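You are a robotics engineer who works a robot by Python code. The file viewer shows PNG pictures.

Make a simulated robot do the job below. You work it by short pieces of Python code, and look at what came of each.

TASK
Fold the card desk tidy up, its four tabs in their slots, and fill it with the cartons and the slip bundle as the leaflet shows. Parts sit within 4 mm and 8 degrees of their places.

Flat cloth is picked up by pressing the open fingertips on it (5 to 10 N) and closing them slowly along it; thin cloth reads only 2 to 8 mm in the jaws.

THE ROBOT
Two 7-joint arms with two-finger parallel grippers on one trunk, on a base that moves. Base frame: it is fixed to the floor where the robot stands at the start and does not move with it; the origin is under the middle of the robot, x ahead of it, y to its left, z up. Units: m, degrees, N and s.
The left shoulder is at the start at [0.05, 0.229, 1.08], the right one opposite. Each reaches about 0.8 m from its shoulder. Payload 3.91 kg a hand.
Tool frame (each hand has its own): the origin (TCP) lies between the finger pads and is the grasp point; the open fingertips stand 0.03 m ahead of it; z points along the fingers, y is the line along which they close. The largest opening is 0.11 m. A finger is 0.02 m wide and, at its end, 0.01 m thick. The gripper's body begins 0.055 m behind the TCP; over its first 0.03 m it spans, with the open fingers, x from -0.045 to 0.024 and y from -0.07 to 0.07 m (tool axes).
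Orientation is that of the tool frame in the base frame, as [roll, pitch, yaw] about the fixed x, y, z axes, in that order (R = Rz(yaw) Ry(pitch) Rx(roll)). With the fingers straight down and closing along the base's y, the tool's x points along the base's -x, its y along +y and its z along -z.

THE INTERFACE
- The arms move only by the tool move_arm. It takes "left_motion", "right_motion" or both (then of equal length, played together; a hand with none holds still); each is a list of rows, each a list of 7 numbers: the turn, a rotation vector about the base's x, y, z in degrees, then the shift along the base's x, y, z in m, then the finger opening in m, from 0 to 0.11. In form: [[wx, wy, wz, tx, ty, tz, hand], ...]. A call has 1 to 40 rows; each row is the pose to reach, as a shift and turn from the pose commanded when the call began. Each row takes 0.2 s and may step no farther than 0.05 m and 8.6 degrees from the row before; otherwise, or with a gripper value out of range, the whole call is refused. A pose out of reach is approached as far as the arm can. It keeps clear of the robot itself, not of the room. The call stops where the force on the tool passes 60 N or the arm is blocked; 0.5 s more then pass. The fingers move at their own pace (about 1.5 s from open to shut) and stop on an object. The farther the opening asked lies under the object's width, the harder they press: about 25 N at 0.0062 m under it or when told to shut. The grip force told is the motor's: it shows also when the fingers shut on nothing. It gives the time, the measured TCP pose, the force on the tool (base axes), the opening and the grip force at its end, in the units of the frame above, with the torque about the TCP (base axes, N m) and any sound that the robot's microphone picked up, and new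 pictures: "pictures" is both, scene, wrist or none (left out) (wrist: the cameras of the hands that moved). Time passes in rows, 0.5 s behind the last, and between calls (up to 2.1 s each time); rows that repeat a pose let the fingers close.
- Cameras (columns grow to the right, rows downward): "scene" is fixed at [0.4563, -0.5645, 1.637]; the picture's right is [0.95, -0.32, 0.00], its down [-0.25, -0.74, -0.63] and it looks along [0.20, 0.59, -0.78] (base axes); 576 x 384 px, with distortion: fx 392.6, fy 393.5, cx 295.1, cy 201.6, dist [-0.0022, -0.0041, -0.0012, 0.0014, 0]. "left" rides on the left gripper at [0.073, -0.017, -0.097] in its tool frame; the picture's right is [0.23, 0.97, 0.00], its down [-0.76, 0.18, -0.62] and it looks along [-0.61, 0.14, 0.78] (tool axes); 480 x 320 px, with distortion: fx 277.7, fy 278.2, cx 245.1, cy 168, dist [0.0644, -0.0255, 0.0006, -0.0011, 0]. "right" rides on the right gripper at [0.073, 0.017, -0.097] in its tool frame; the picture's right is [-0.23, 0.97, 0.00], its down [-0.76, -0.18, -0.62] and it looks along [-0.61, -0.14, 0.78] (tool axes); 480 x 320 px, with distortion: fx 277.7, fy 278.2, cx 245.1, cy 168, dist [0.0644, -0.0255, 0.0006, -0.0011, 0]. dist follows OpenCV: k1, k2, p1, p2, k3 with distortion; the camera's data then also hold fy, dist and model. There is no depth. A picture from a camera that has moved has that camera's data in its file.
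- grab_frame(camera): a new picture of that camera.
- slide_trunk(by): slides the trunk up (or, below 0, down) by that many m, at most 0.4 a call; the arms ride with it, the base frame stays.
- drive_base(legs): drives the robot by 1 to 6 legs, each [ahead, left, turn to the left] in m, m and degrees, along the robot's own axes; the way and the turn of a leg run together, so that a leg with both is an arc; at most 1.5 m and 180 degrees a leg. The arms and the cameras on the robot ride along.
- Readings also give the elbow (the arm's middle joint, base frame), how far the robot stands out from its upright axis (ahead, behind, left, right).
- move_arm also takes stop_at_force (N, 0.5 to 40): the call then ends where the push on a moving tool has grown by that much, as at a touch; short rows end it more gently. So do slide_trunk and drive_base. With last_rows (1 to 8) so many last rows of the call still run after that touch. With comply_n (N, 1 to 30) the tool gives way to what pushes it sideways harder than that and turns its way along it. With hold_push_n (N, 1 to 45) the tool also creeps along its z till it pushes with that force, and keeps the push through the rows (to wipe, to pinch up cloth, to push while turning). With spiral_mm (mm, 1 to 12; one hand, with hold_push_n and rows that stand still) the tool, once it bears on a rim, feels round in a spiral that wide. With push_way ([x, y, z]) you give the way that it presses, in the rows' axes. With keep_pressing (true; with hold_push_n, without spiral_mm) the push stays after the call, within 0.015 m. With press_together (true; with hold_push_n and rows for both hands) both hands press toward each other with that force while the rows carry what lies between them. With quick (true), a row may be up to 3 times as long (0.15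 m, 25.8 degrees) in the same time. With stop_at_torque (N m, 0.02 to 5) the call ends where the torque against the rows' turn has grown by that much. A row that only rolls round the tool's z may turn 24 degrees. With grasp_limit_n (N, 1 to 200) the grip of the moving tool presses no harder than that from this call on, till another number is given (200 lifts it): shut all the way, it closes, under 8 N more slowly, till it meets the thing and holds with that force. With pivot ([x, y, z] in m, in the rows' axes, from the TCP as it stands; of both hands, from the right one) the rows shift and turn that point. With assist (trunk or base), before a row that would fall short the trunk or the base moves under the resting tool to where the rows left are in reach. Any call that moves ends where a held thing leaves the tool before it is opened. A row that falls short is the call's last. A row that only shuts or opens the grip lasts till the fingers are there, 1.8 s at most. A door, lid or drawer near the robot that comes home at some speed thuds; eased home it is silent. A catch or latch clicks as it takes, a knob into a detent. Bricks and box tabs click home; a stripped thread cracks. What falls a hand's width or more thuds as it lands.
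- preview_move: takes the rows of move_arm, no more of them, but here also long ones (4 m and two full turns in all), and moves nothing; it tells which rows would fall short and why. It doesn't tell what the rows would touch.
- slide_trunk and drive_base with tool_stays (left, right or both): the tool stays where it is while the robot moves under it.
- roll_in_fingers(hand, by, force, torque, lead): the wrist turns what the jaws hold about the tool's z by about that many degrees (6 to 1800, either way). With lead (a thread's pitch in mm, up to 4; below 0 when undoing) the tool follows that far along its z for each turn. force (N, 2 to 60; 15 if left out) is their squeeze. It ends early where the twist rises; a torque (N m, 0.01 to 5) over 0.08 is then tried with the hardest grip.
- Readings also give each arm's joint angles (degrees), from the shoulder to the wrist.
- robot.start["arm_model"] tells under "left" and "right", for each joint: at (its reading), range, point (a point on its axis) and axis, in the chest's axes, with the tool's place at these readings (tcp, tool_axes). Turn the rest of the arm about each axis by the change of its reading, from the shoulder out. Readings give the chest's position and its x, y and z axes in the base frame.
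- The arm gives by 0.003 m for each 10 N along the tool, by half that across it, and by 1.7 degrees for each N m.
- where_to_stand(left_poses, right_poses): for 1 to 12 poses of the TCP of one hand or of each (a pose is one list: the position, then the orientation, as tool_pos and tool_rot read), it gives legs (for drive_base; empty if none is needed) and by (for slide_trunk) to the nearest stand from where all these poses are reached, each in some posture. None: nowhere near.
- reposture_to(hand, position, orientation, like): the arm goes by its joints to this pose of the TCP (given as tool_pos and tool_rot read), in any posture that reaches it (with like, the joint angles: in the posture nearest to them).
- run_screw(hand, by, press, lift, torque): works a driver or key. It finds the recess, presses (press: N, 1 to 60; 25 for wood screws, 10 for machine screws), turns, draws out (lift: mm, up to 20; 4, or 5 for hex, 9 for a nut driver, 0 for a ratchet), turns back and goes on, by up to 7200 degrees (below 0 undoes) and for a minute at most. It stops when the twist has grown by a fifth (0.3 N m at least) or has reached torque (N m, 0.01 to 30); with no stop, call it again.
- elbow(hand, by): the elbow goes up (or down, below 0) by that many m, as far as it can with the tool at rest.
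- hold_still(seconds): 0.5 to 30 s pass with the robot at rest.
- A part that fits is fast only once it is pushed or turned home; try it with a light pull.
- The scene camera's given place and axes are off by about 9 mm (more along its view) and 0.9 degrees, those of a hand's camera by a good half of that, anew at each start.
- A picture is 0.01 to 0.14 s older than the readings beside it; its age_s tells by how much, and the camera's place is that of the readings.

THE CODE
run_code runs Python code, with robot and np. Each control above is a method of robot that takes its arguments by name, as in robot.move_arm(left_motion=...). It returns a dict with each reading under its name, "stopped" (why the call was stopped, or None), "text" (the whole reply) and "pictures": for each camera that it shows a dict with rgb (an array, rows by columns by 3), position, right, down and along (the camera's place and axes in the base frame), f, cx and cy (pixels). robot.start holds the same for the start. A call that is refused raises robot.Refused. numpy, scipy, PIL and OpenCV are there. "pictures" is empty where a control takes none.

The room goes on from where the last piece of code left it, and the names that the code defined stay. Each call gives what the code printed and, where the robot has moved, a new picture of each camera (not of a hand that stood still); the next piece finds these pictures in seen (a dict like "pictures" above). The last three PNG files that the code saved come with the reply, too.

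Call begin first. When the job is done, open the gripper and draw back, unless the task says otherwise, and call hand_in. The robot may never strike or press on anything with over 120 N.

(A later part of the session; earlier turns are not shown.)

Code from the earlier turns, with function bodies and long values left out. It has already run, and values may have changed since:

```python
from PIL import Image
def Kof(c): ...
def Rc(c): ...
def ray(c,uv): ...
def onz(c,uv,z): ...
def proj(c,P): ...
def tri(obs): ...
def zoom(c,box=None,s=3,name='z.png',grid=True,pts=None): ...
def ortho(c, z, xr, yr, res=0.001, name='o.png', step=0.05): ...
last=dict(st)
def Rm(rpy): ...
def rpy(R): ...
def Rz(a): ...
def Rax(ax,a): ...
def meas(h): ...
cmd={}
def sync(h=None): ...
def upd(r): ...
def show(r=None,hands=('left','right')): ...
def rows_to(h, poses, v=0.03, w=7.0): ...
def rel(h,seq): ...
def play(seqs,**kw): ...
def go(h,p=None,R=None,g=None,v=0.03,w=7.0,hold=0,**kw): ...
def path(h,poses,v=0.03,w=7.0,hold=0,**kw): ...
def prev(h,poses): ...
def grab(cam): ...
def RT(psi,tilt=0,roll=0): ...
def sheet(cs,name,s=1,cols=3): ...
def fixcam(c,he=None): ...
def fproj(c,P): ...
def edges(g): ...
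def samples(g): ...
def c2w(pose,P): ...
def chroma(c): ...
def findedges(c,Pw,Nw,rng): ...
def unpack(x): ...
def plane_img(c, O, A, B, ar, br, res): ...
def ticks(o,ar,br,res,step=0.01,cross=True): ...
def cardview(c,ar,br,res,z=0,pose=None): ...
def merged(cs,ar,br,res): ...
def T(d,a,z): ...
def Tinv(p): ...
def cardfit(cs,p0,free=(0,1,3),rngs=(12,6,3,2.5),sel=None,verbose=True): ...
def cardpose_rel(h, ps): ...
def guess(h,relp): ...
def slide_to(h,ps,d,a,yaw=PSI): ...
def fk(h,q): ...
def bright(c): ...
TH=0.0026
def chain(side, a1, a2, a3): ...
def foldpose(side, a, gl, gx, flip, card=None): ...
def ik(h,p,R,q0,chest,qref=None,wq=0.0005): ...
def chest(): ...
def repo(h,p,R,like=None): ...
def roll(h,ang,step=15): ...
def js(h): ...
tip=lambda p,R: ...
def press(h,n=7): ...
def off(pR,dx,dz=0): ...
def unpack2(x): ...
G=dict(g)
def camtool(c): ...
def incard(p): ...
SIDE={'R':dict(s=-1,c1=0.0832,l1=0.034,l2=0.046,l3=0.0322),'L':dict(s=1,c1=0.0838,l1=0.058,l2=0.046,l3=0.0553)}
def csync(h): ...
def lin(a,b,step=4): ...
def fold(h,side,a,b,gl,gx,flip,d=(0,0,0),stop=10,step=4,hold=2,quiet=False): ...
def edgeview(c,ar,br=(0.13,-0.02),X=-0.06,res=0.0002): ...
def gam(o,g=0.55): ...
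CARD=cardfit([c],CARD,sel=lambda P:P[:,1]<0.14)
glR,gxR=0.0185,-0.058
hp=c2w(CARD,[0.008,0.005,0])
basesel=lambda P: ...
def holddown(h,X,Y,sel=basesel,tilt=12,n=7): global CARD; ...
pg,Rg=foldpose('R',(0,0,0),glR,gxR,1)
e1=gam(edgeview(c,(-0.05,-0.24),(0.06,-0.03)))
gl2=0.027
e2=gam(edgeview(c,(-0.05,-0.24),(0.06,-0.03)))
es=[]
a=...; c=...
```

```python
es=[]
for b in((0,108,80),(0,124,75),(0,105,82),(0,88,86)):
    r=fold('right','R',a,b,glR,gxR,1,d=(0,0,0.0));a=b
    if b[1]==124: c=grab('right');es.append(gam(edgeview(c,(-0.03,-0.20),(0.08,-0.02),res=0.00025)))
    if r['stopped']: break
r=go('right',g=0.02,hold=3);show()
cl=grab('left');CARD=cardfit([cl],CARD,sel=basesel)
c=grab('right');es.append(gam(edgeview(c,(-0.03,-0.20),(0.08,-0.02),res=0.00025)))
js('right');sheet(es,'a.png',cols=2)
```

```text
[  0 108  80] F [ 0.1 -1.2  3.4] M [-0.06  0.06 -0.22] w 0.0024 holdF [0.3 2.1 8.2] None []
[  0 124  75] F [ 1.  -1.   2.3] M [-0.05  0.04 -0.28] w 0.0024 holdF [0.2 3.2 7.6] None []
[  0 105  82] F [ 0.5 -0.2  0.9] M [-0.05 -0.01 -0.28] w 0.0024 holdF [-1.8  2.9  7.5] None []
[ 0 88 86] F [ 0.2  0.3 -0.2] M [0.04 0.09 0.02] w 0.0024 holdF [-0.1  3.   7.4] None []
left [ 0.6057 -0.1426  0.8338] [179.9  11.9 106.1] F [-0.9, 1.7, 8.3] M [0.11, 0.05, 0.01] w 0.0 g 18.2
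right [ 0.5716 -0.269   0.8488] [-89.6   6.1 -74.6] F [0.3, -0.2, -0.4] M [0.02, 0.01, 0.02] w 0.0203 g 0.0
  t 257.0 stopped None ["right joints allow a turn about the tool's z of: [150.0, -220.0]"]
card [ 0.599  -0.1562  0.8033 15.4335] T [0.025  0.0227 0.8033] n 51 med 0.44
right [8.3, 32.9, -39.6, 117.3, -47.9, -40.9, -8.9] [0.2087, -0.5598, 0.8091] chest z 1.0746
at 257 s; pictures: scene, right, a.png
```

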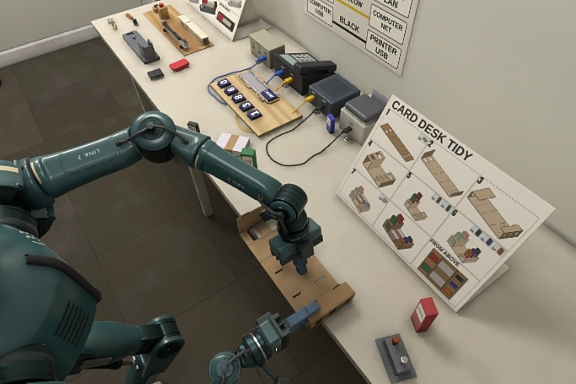

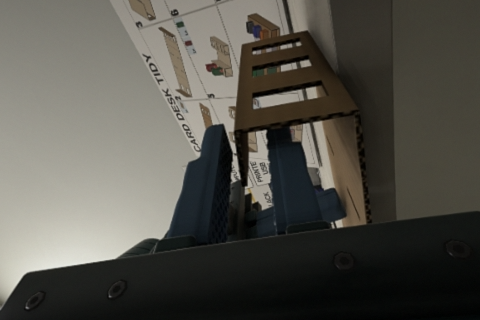

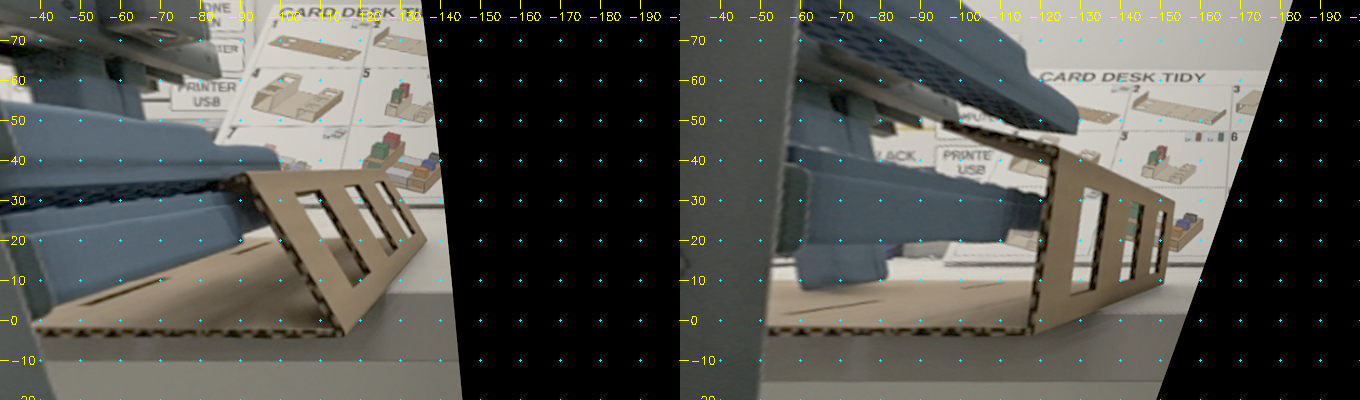

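```python
p,R=cmd['right']
r=go('right',p-0.055*R[:,2],v=0.012)
p,R=cmd['right'];r=go('right',p+[0,-0.05,0.06]);js('right')
sync('left');p,R=cmd['left']
r=go('left',p+[0,0,0.02],v=0.005);r=go('left',hp+[0,0,0.15],RT(CARD[3]-90),hold=1)
c=grab('left');CARD=cardfit([c],CARD,sel=basesel)
r=go('left',(0.57,-0.04,1.05));roll('left',270)
r=go('left',(0.54,0.0,1.06),g=0.03);js('left')
_,Rg=foldpose('L',(0,90,90),0.03,-0.06,-1)
r=repo('left',(0.55,-0.01,1.04),Rg,[34,28,-39,120,-25,-80,-40])
```

```text
right [-1.2, 50.6, -31.2, 136.9, -39.4, -46.7, -7.7] [0.1811, -0.6396, 0.8696] chest z 1.075
card [ 0.5999 -0.1555  0.8033 15.6029] T [0.0259 0.0231 0.8033] n 52 med 0.12
left [109.2, 25.6, -87.8, 77.7, -74.7, 103.2, -118.5] [0.323, 0.1964, 1.1687] chest z 1.073
left [ 0.5496 -0.0102  1.0393] [ 89.8   0.1 105.5] F [0.6, 1.0, 0.5] M [-0.03, 0.03, 0.02] w 0.0301 g 0.2
  t 274.2 stopped None []
[91.5, 33.3, -98.9, 125.3, -2.5, -99.7, 7.5] [0.3176, 0.2345, 1.0803]
at 274 s; pictures: scene, right, left
```

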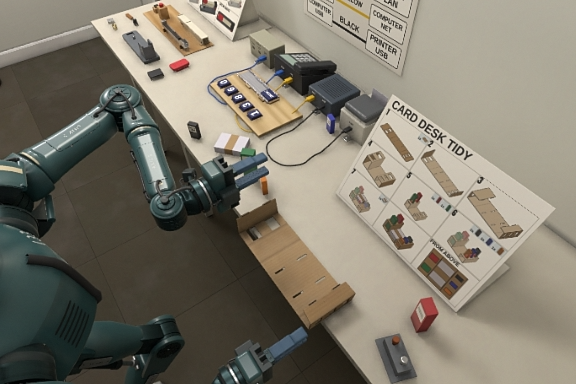

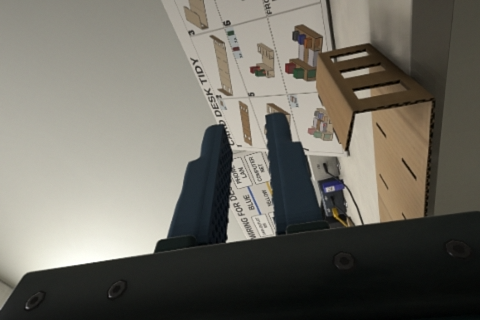

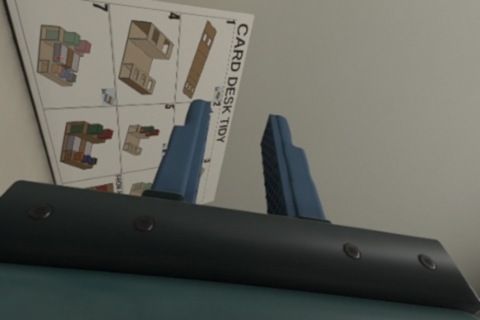

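```python
r=upd(robot.elbow(hand='left',by=-0.26));js('left')
glL,gxL=0.029,-0.050
pg,Rg2=foldpose('L',(0,0,87),glL,gxL,-1)
pre=pg-0.065*Rg2[:,2];print(pre)
r=path('left',[((0.47,0.0,0.95),None,None),(pre+[0,0,0.05],None,None)]);js('left')
roll('left',-93);r=go('left',pre,Rg2,hold=1);js('left');show(hands=['left'])
p,R=cmd['right']
r=path('right',[(p+[0.03,0,0.06],R,0.0),((0.60,-0.33,1.08),R,0.0)]);js('right')
r=repo('right',(0.58,-0.24,1.06),RT(CARD[3]+90,0),[110,15,-110,75,-65,90,135])
```

```text
left [31.3, 7.9, -37.3, 125.3, -35.0, -77.5, -51.9] [0.2407, 0.1005, 0.8188] chest z 1.0736
[ 0.4382 -0.0041  0.831 ]
left [-2.1, 23.0, -46.6, 132.1, -63.7, -65.1, -25.2] [0.061, 0.1499, 0.7831] chest z 1.0735
left [-12.7, 16.6, -38.4, 124.5, -73.2, -50.9, 74.3] [0.0079, 0.1131, 0.776] chest z 1.0734
left [ 0.4389 -0.0029  0.8322] [-90.8  87.1 -75.8] F [1.1, 0.5, -0.3] M [0.03, 0.01, 0.02] w 0.0301 g 0.1
  t 281.5 stopped None ["left joints allow a turn about the tool's z of: [260.0, 0.0]"]
right [40.8, 50.4, -31.8, 132.1, 6.2, -60.6, -29.4] [0.3118, -0.6214, 0.9296] chest z 1.0734
right [ 0.5799 -0.2417  1.0595] [-180.    -0.1  -74.7] F [-0.5, 0.1, 0.2] M [-0.03, 0.01, 0.02] w 0.0 g 18.4
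  t 287.6 stopped None []
[118.7, 24.1, -103.0, 75.1, -64.6, 96.1, 132.1] [0.4056, -0.4832, 1.2104]
at 288 s; pictures: scene, right, left
```

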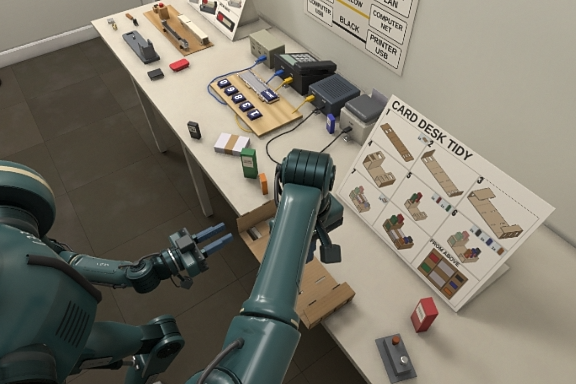

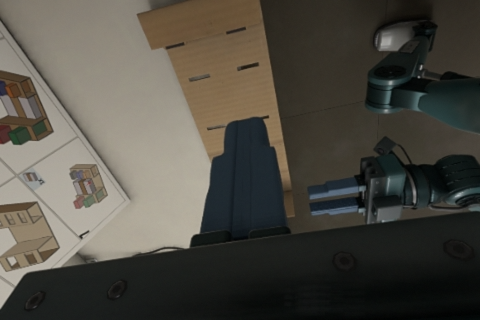

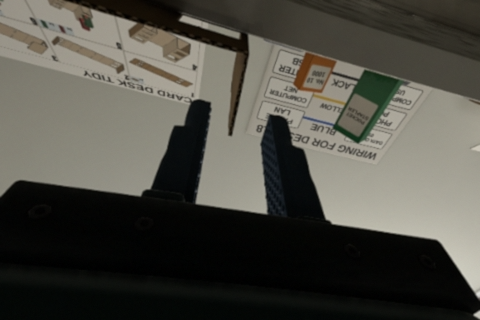

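```python
def holddown(h,X,Y,sel=basesel,tilt=12,n=7,g=0.03):
    global CARD
    hp=c2w(CARD,[X,Y,0]);RH=RT(CARD[3]+(90 if h=='right' else -90),tilt)
    r=go(h,tip(hp+[0,0,0.10],RH),RH,g=g)
    r=go(h,tip(hp+[0,0,0.05],RH),RH,hold=1);c1=csync(h)
    CARD=cardfit([c1],CARD,sel=sel);hp=c2w(CARD,[X,Y,0]);RH=RT(CARD[3]+(90 if h=='right' else -90),tilt)
    r=go(h,tip(hp+[0,0,0.010],RH),RH,hold=1,v=0.015)
    r=go(h,tip(hp-[0,0,0.006],RH),RH,v=0.002,stop_at_force=3)
    print('tip',incard(meas(h)[0]+0.03*RH[:,2]),r['stopped'] is not None)
    press(h,n);c2=grab(h);CARD=cardfit([c1,c2],CARD,sel=sel);js(h);return c2
cr=holddown('right',0.028,-0.012,n=9)
c=csync('left')
Image.fromarray(gam(edgeview(c,(0.27,0.08),(0.08,-0.03)))).save('a.png')
zoom(cr,s=3,name='b.png',pts=fproj(fixcam(cr),c2w(CARD,samples(G)[0])))
```

```text
card [ 0.5996 -0.1573  0.8033 15.6009] T [0.0252 0.0214 0.8033] n 64 med 0.38
tip [ 0.0301 -0.01    0.0012] True
right [ 0.633  -0.1649  0.8336] [179.8  12.3 -74.3] F [-1.6, -1.4, 8.2] M [-0.03, -0.01, 0.04] w 0.0298 g 0.0
  t 294.2 stopped None ["right joints allow a turn about the tool's z of: [50.0, -290.0]"]
card [ 0.6003 -0.1577  0.8033 15.6369] T [0.0257 0.0209 0.8033] n 111 med 0.91
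right [91.6, 13.6, -105.1, 58.2, -70.3, 71.6, 123.0] [0.4452, -0.4192, 1.0769] chest z 1.074
at 294 s; pictures: scene, right, a.png, b.png
```

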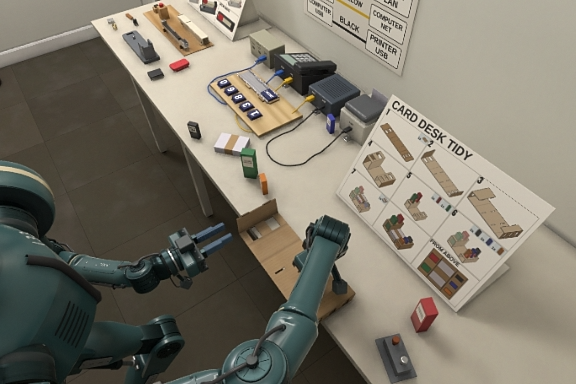

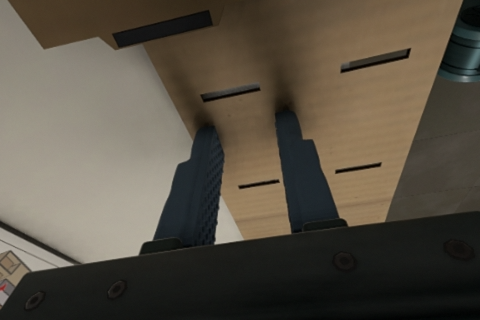

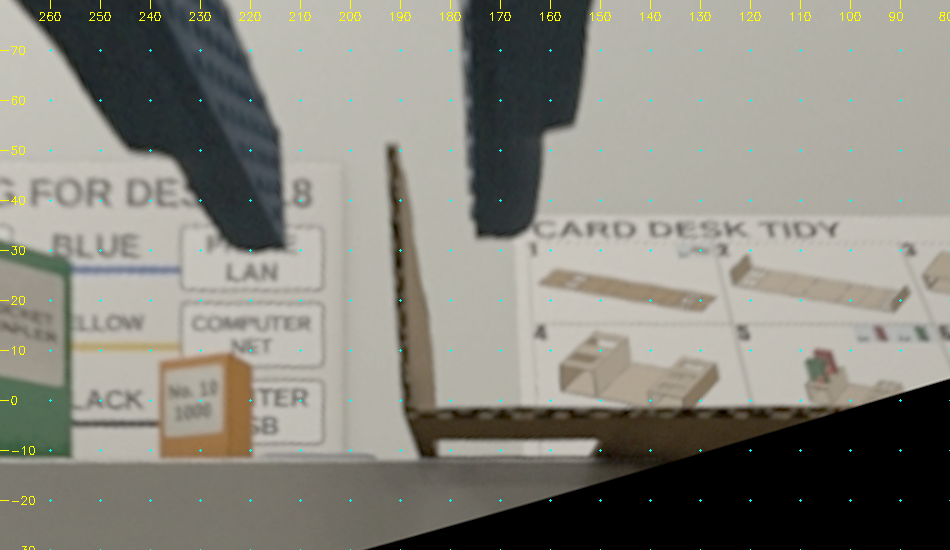

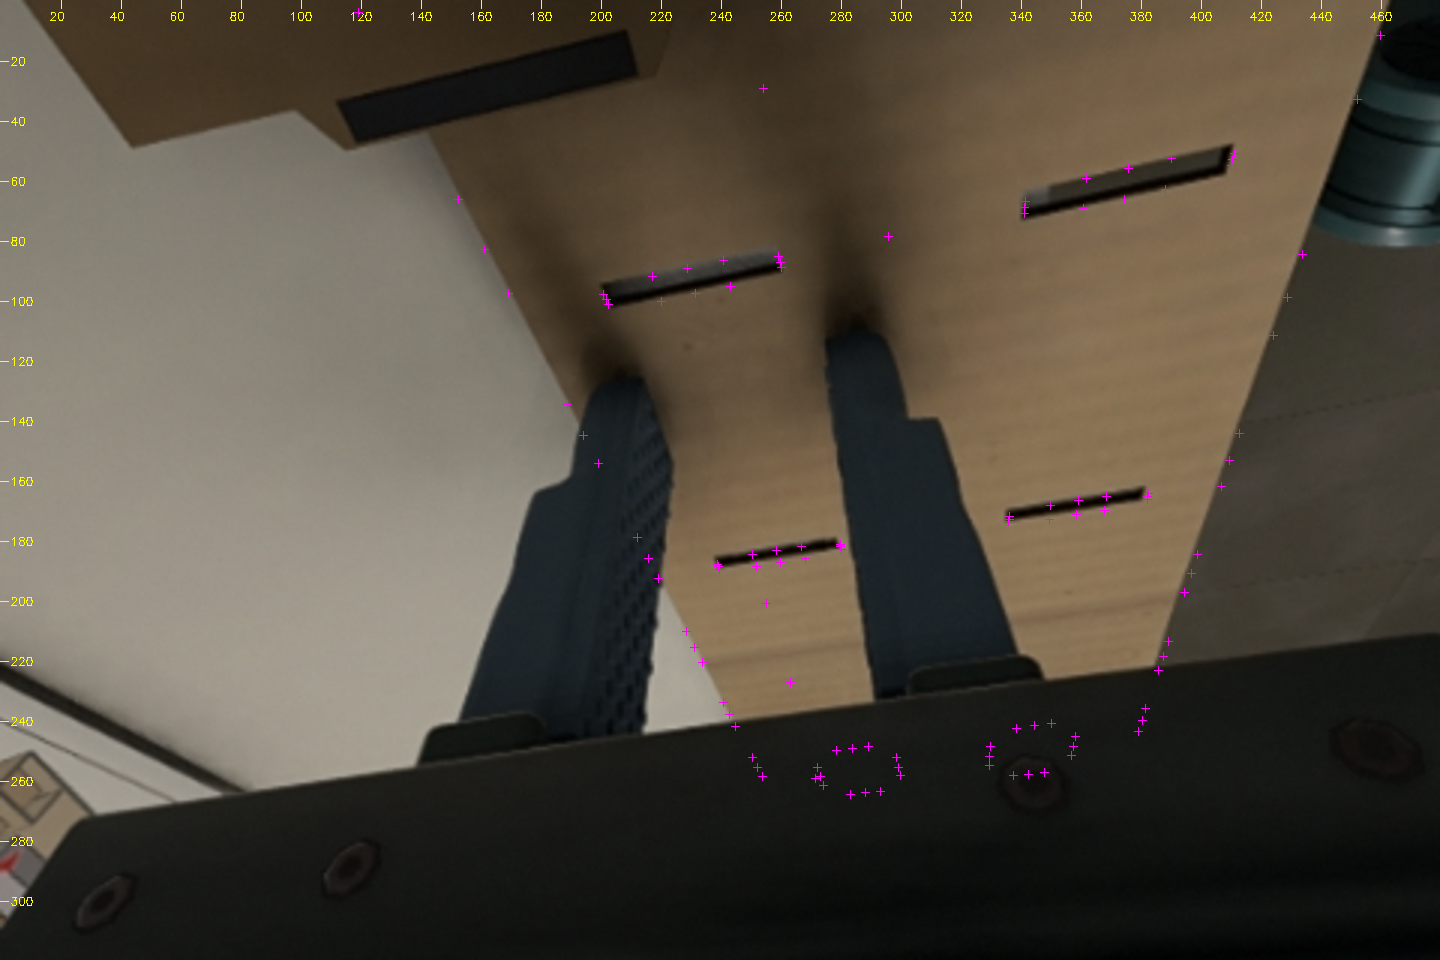

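```python
a=(0,0,87)
pg,Rg=foldpose('L',a,glL,gxL,-1)
r=go('left',pg-0.04*Rg[:,2],Rg,g=0.022,v=0.01)
r=go('left',pg,Rg,v=0.004,stop_at_force=4)
r=go('left',g=0.0,hold=2);show(hands=['left'])
es=[]
for b,dy in(((0,20,87),0),((0,45,87),-0.001),((0,70,87),-0.001),((0,90,87),0),((0,110,82),0),((0,126,78),0),((0,105,84),0),((0,88,87),0)):
    r=fold('left','L',a,b,glL,gxL,-1,d=(0,dy,-0.0003));a=b
    if b[1] in(45,90,126): c=grab('left');es.append(gam(edgeview(c,(0.22,0.05),(0.08,-0.02),res=0.00025)))
    if r['stopped']: break
r=go('left',g=0.025,hold=3);show()
c=grab('left');es.append(gam(edgeview(c,(0.22,0.05),(0.08,-0.02),res=0.00025)))
cr=grab('right');CARD=cardfit([cr],CARD,sel=basesel)
js('left');sheet(es,'a.png',cols=2)
```

```text
left [0.5009 0.0124 0.8305] [-84.5  87.2 -68.9] F [-0.5, 1.8, 0.2] M [0.08, 0.0, -0.05] w 0.0025 g 25.2
  t 299.4 stopped None ["left joints allow a turn about the tool's z of: [320.0, -50.0]"]
[ 0 20 87] F [-1.7  5.8  1.2] M [ 0.14 -0.04 -0.01] w 0.0025 holdF [-0.  -2.7  7.8] None []
[ 0 45 87] F [-2.1  7.6  3.1] M [0.16 0.02 0.14] w 0.0025 holdF [ 1.  -4.2  9.5] None []
[ 0 70 87] F [-1.8  4.3  1. ] M [ 0.08 -0.11 -0.04] w 0.0025 holdF [ 2.5 -4.3  8.2] None []
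[ 0 90 87] F [-0.8  1.4  1. ] M [0.02 0.01 0.03] w 0.0025 holdF [ 2.3 -4.2  8.1] None []
[  0 110  82] F [0.6 0.8 1.8] M [ 0.08 -0.   -0.03] w 0.0025 holdF [ 2.9 -3.9  8.9] None []
[  0 126  78] F [-0.9  1.1  2.3] M [0.06 0.03 0.01] w 0.0025 holdF [-0.1 -3.3  8.6] None []
[  0 105  84] F [-2.7  0.4  2.7] M [ 0.13 -0.03 -0.04] w 0.0025 holdF [ 0.4 -3.1  7.9] None []
[ 0 88 87] F [-0.2 -0.1 -0.1] M [-0.04  0.01  0.01] w 0.0025 holdF [ 1.3 -1.9  8. ] None []
left [ 0.5212 -0.0609  0.8495] [ 90.    4.8 105.7] F [-0.3, 0.0, 0.8] M [-0.03, 0.02, -0.02] w 0.025 g 0.1
right [ 0.6324 -0.1659  0.8333] [-179.9   12.1  -74.3] F [2.5, -0.6, 8.1] M [-0.08, -0.01, -0.03] w 0.0297 g 0.1
  t 315.5 stopped None ["left joints allow a turn about the tool's z of: [240.0, -90.0]"]
card [ 0.6021 -0.1595  0.8033 15.6876] T [0.0269 0.0186 0.8033] n 52 med 0.19
left [14.4, 13.6, -54.2, 110.3, -62.4, -67.8, -13.4] [0.1524, 0.1083, 0.7839] chest z 1.0738
at 316 s; pictures: scene, left, a.png
```

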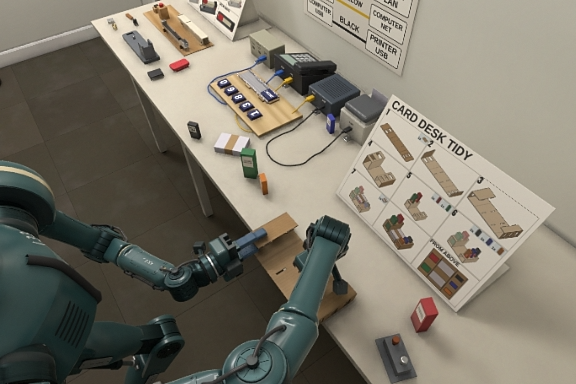

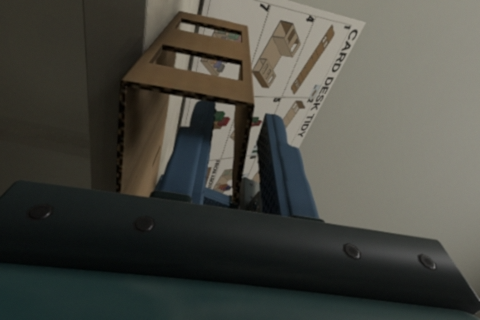

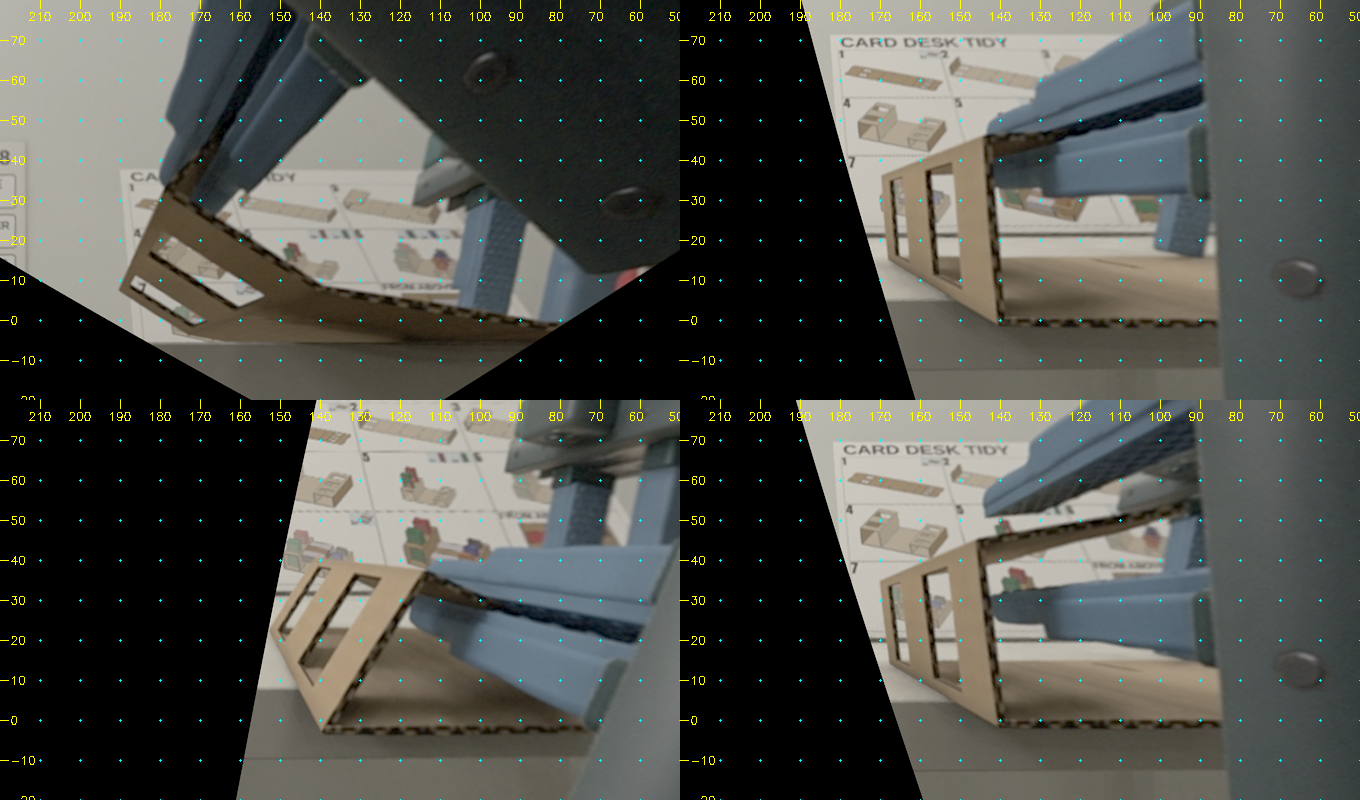

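```python
a=(0,85.5,85);gxL=-0.042
pg,Rg=foldpose('L',a,glL,gxL,-1)
r=go('left',pg,Rg,v=0.004,stop_at_force=4)
r=go('left',g=0.0,hold=2);show(hands=['left'])
es=[];rs=[]
for b in((25,86,86),(50,87,87),(72,87,87)):
    r=fold('left','L',a,b,glL,gxL,-1);a=b
    c=grab('left');es.append(gam(edgeview(c,(0.17,0.0),(0.09,-0.02),res=0.00025)))
    if r['stopped']: break
cr=grab('right');cardfit([cr],CARD,sel=basesel)
js('left');sheet(es,'a.png',cols=2);zoom(cr,(160,80,440,260),s=5,name='b.png')
```

```text
left [ 0.5295 -0.0578  0.8526] [ 90.    9.3 105.8] F [1.8, 0.0, 1.0] M [0.06, -0.07, 0.05] w 0.0023 g 24.1
  t 317.8 stopped None ["left joints allow a turn about the tool's z of: [240.0, -90.0]"]
[25 86 86] F [ 0.2  0.9 -1.6] M [-0.06 -0.    0.  ] w 0.0023 holdF [ 1.1 -1.5  8.5] None []
[50 87 87] F [ 0.2  0.4 -1.5] M [-0.04  0.02  0.03] w 0.0023 holdF [ 1.  -1.6  8.3] None []
[72 87 87] F [-1.3  0.9 -1.5] M [-0.06  0.15  0.  ] w 0.0023 holdF [ 0.3 -1.   7.8] None []
card [ 0.6018 -0.1593  0.8033 15.8329] T [0.0267 0.0189 0.8033] n 38 med 0.21
left [28.9, 7.1, -68.1, 97.6, -57.8, -79.3, -77.5] [0.2251, 0.0853, 0.8068] chest z 1.0743
at 324 s; pictures: scene, left, a.png, b.png
```

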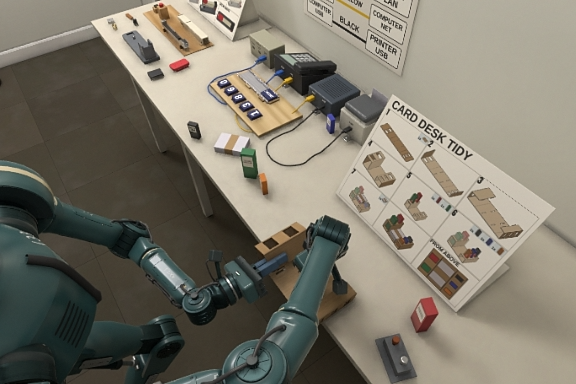

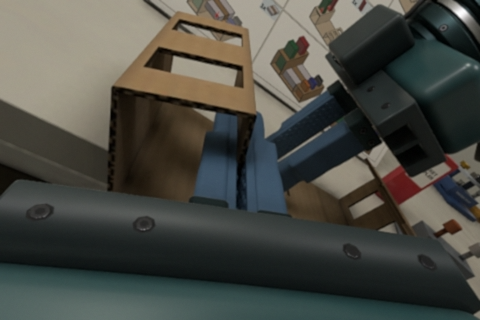

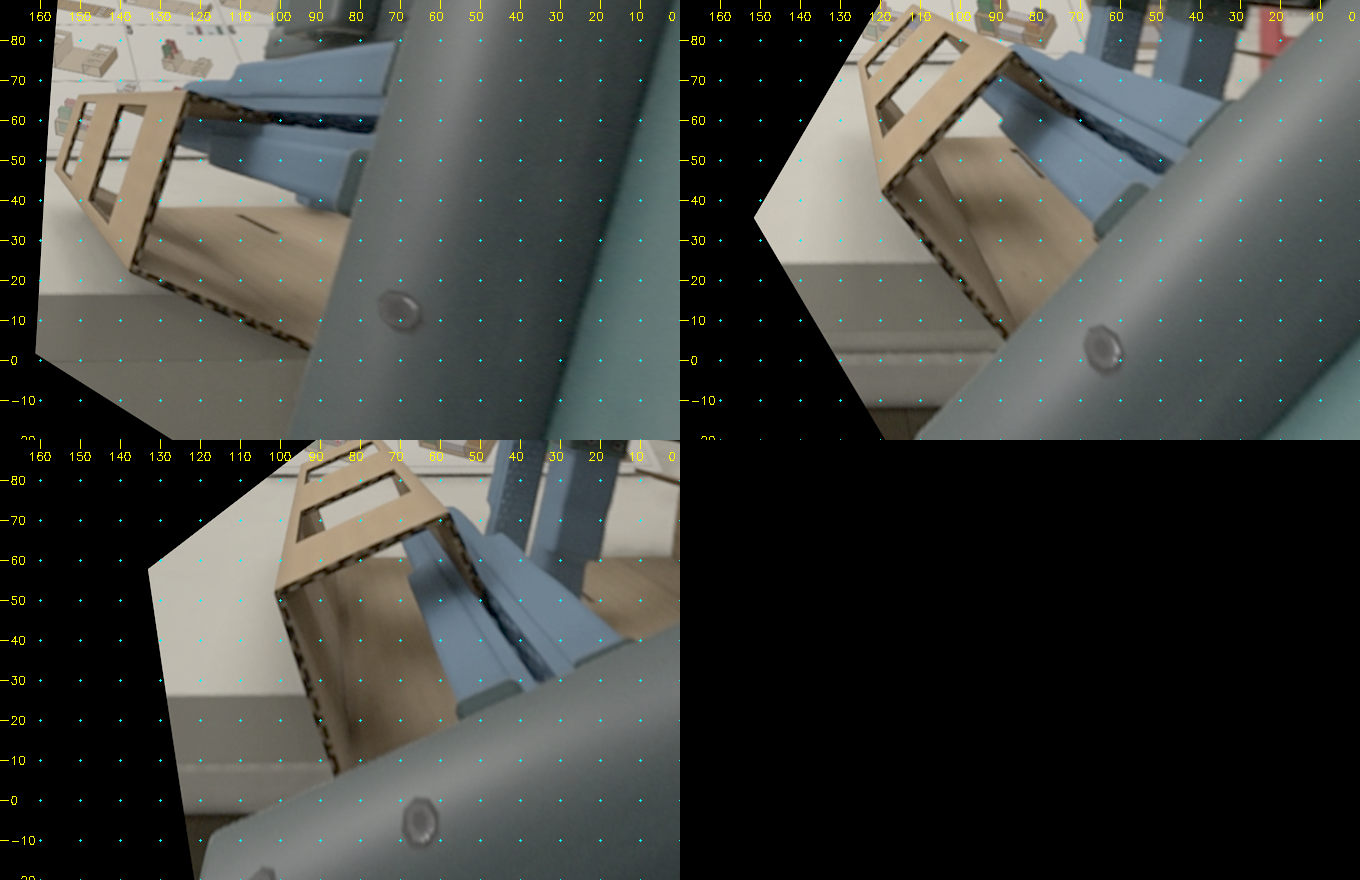

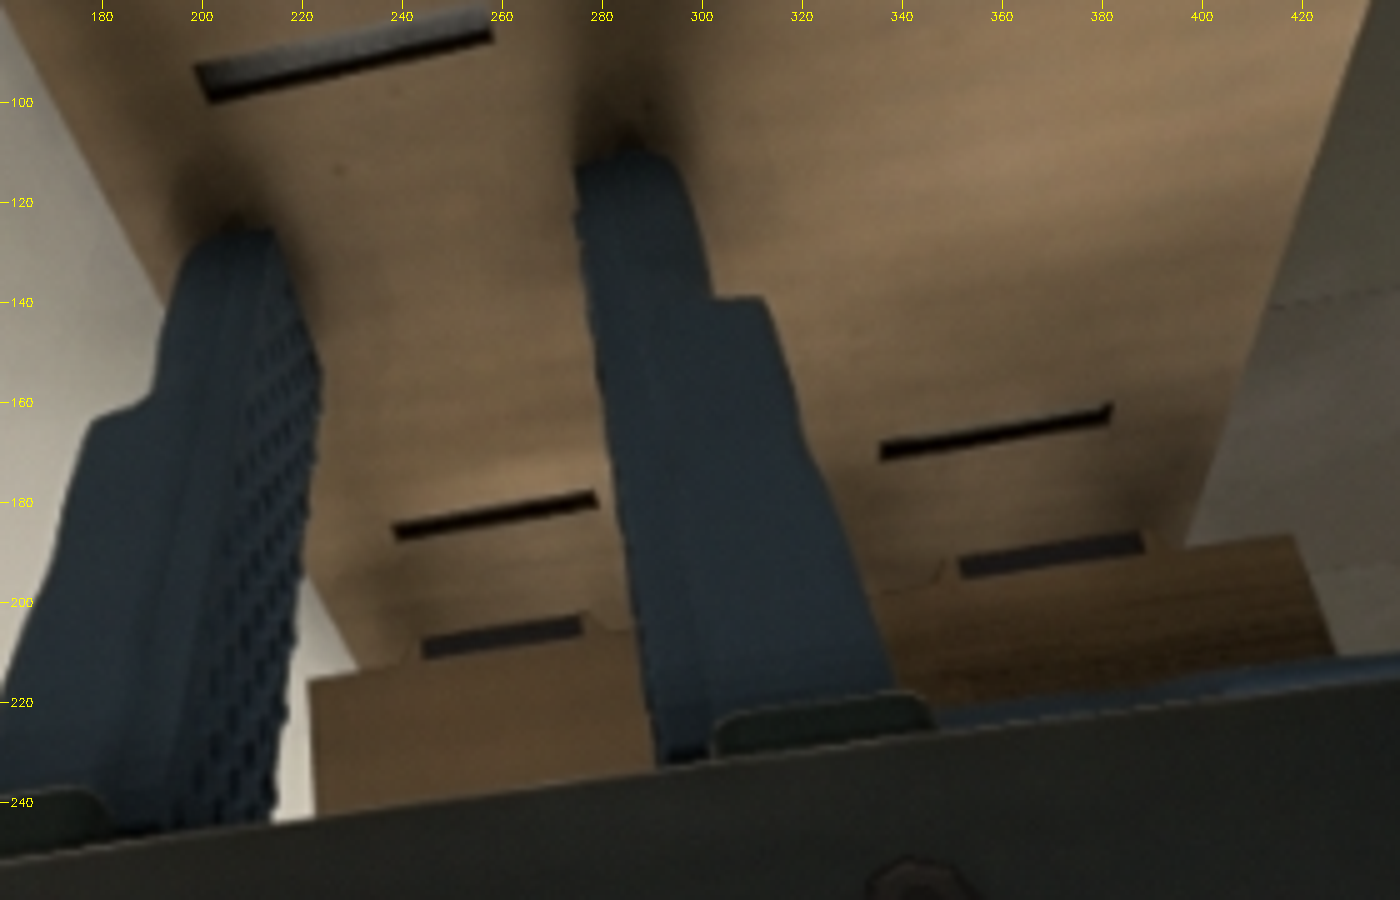

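```python
def tabpts(side,p3,A):
    S=SIDE[side];s=S['s'];d=np.array([0,s*np.cos(np.radians(A)),np.sin(np.radians(A))]);n=np.array([0,s*np.sin(np.radians(A)),-np.cos(np.radians(A))])
    out=[p3+l*d+n*TH/2+[X,0,0] for l in(S['l3'],S['l3']+0.0026) for X in(-0.042,-0.022,0.022,0.042)]
    out+=[p3+S['l3']*d+n*TH/2+[X,0,0] for X in(-0.0573,0.0573)]
    return np.array(out)
def slotpts(side): return np.array([[X,SIDE[side]['s']*Y,0] for X in(-0.046,-0.018,0.018,0.046) for Y in(0.0349,0.0397)])
CARD=cardfit([cr],CARD,sel=basesel)
pts,A=chain('L',*a)
zoom(cr,(200,130,440,240),s=6,name='a.png',pts=fproj(fixcam(cr),c2w(CARD,np.vstack([tabpts('L',pts[2],A),slotpts('L')]))))
for b in((88,72,90),(100,64,92)):
    pts,A=chain('L',*b);print('tip',tabpts('L',pts[2],A)[4])
    r=fold('left','L',a,b,glL,gxL,-1,d=(0,0,0.001),stop=6);a=b
    if r['stopped']: break
cr=grab('right');pts,A=chain('L',*a)
zoom(cr,(200,110,440,240),s=6,name='b.png',pts=fproj(fixcam(cr),c2w(CARD,np.vstack([tabpts('L',pts[2]+[0,0,0.001],A),slotpts('L')]))))
```

```text
card [ 0.6018 -0.1593  0.8033 15.8329] T [0.0267 0.0189 0.8033] n 38 med 0.21
tip [-0.042   0.0216  0.0184]
[88 72 90] F [-0.2  2.6 -1. ] M [-0.1   0.12 -0.02] w 0.0023 holdF [ 0.4 -2.   9.2] None []
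tip [-0.042   0.0142  0.0126]
[100  64  92] F [-0.5  1.9 -0.7] M [-0.07  0.09  0.17] w 0.0023 holdF [-0.1 -1.4  9.3] None []
at 328 s; pictures: scene, left, a.png, b.png
```

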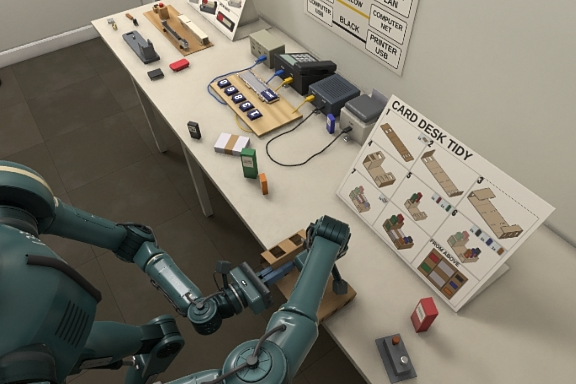

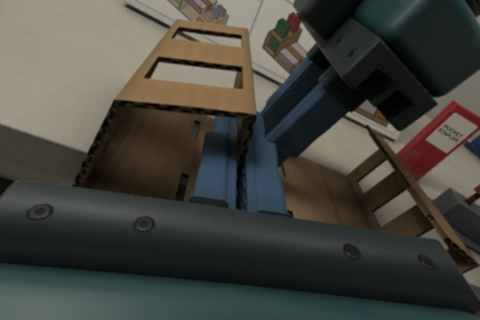

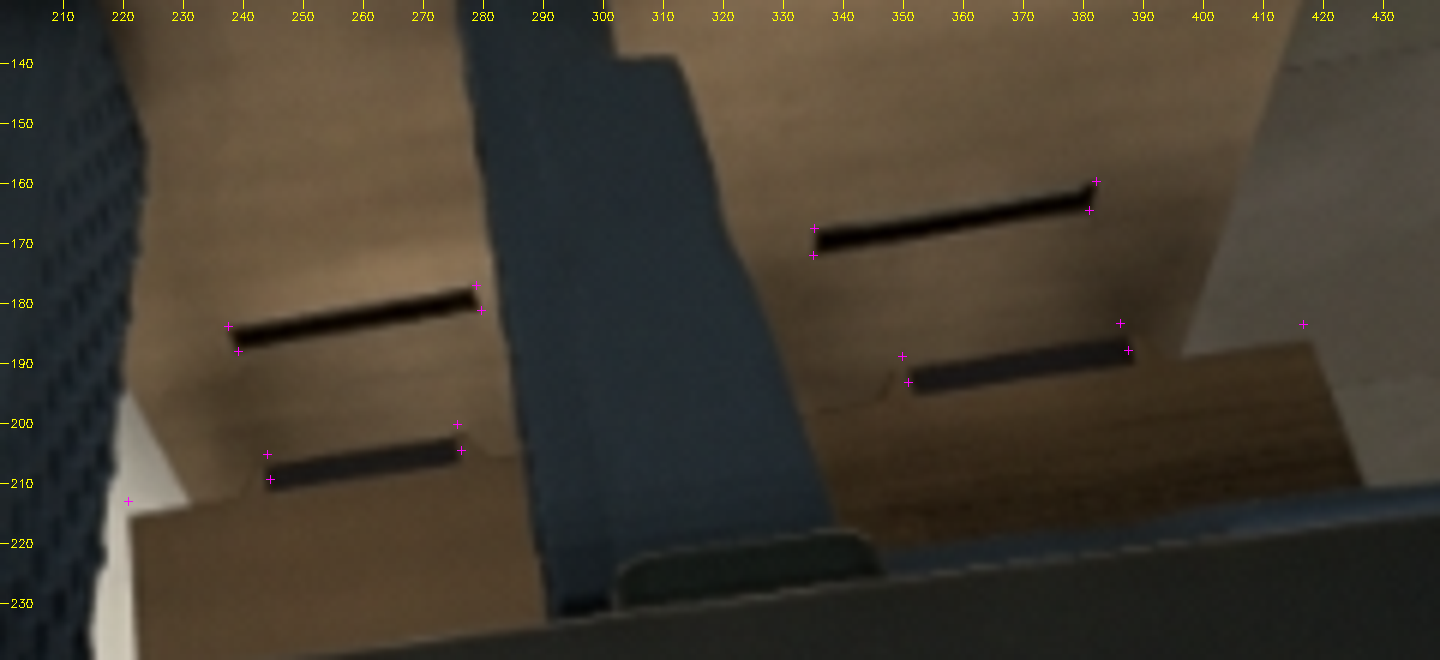

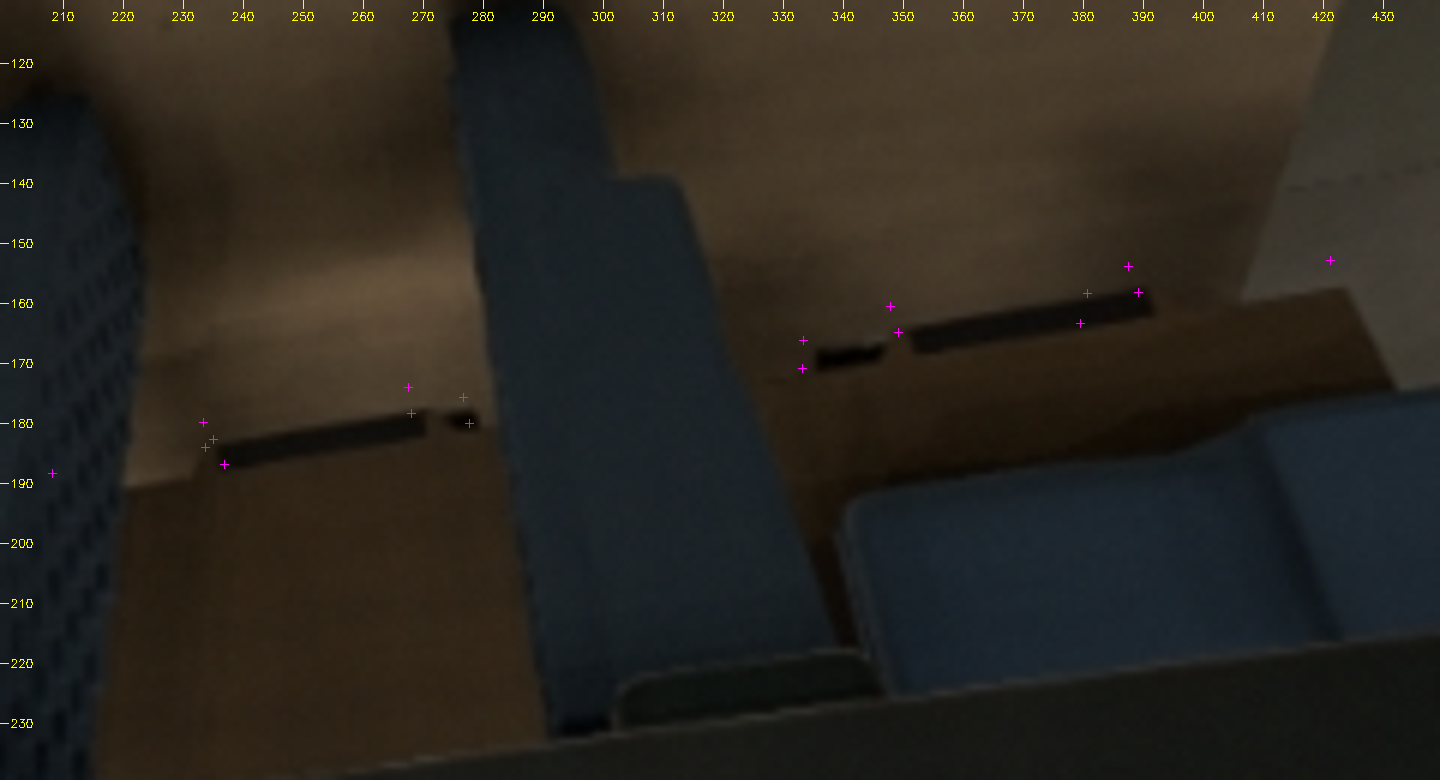

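```python
for b in((112,60,93),(100,68,95),(89,83,98)):
    pts,A=chain('L',*b);print('tip',tabpts('L',pts[2],A)[4])
    r=fold('left','L',a,b,glL,gxL,-1,d=(0,0,0.001),stop=6);a=b
    if r['stopped']: break
def wallpose(side,Y,h,gl,gx,flip,A=270):
    # tab tip's mid-plane at along-coordinate Y (unsigned), h above the card's top
    S=SIDE[side];s=S['s'];d=np.array([0,s*np.cos(np.radians(A)),np.sin(np.radians(A))])
    p3=np.array([0,s*Y,h])-(S['l3']+0.0026)*d
    R0=np.array([[0,flip,0],[0,0,flip],[1,0,0]],float).T
    return c2w(CARD,p3+gl*d+[gx,0,0]),Rz(CARD[3])@Rax([1,0,0],s*A)@R0,p3
def FM(h):
    Rc_=Rz(-CARD[3]);return 'F',(Rc_@np.array(last[h+'_ft_force'])).round(1),'M',(Rc_@np.array(last[h+'_moment'])).round(2)
cr=grab('right');CARD=cardfit([cr],CARD,sel=lambda P:(P[:,1]<0.02)&(P[:,1]>-0.08),rngs=(4,3,2.5)) if False else CARD
p,R,p3=wallpose('L',0.0373,0.003,glL,gxL,-1)
r=go('left',p,R,v=0.002,hold=2,stop_at_force=6);print(*FM('left'))
cr=grab('right')
zoom(gam(cr['rgb'],0.7),(200,130,440,240),s=6,name='a.png',pts=fproj(fixcam(cr),c2w(CARD,np.vstack([tabpts('L',p3,270),slotpts('L')]))))
zoom(gam(cr['rgb'],0.7),(200,130,440,240),s=6,name='b.png')
```

```text
tip [-0.042   0.0102  0.0013]
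[112  60  93] F [-0.6  2.6 -1.3] M [-0.08  0.12  0.08] w 0.0023 holdF [ 0.3 -0.6  8.3] None []
tip [-0.042   0.0204  0.0081]
[100  68  95] F [-1.2 -0.2 -0.4] M [-0.02  0.25  0.03] w 0.0023 holdF [ 0.1 -2.6  8.8] None []
tip [-0.042   0.038   0.0052]
[89 83 98] F [-1.5  0.5 -1.1] M [-0.05  0.12  0.06] w 0.0023 holdF [ 0.1 -1.8  9.3] None []
F [1.1 0.2 0.1] M [-0.    0.09  0.01]
at 334 s; pictures: scene, left, a.png, b.png
```

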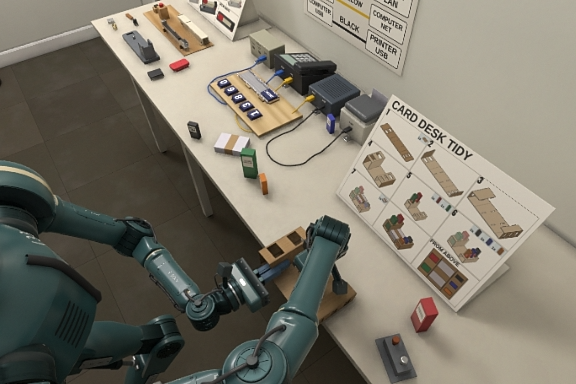

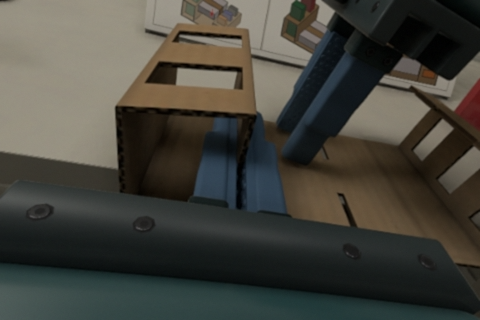

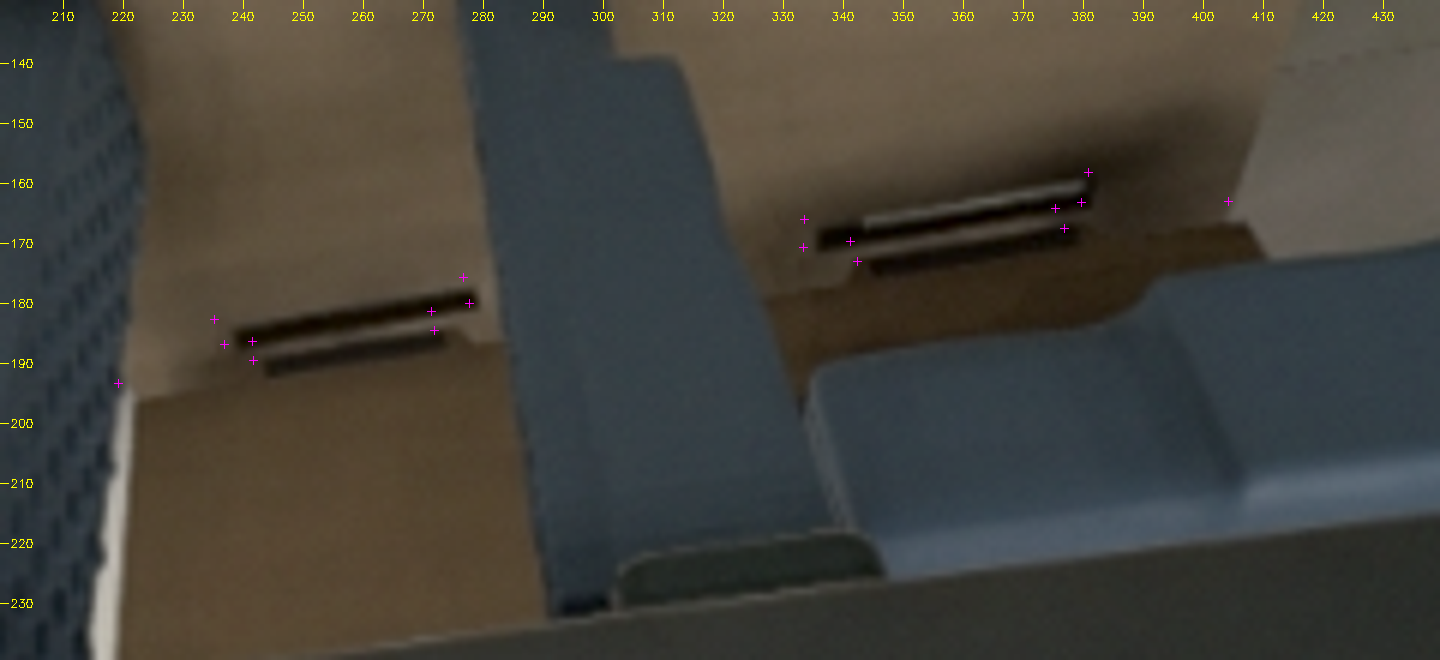

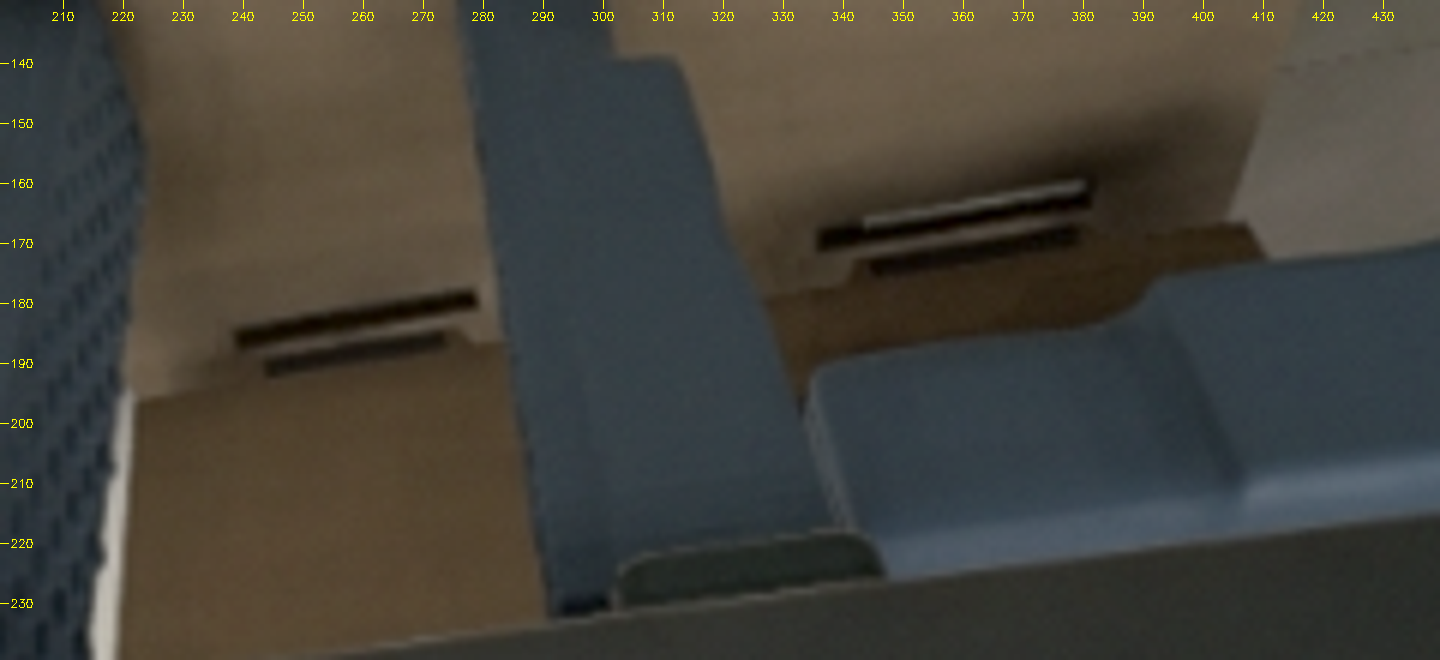

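```python
def extra(r): return [l for l in r['text'].split('\n') if not l.startswith(('time','left_','right_','trunk','robot x','stands','chest','left joints','right joints'))]
ims=[]
for h_ in(0.001,-0.0005,-0.002,-0.0035):
    p,R,p3=wallpose('L',0.0370,h_,glL,gxL,-1)
    r=go('left',p,R,v=0.001,hold=3,stop_at_force=8);print(h_,*FM('left'),incard(meas('left')[0]),extra(r))
    cr=grab('right');ims.append(gam(cr['rgb'][145:215,210:420],0.7))
    if r['stopped']: break
sheet(ims,'a.png',cols=1,s=4)
```

```text
0.001 F [ 0.6 -0.4 -0.4] M [0.   0.12 0.05] [-0.0422  0.0376  0.0304] []
-0.0005 F [-1.4  0.7  0.1] M [0.01 0.16 0.04] [-0.043   0.0383  0.0275] []
-0.002 F [ 0.9 -0.7  2.6] M [-0.06  0.11  0.02] [-0.0429  0.0378  0.0271] []
-0.0035 F [ 1.1 -0.6  5.1] M [0.05 0.16 0.03] [-0.0422  0.038   0.0256] ['heard: click, click']
at 339 s; pictures: scene, left, a.png
```

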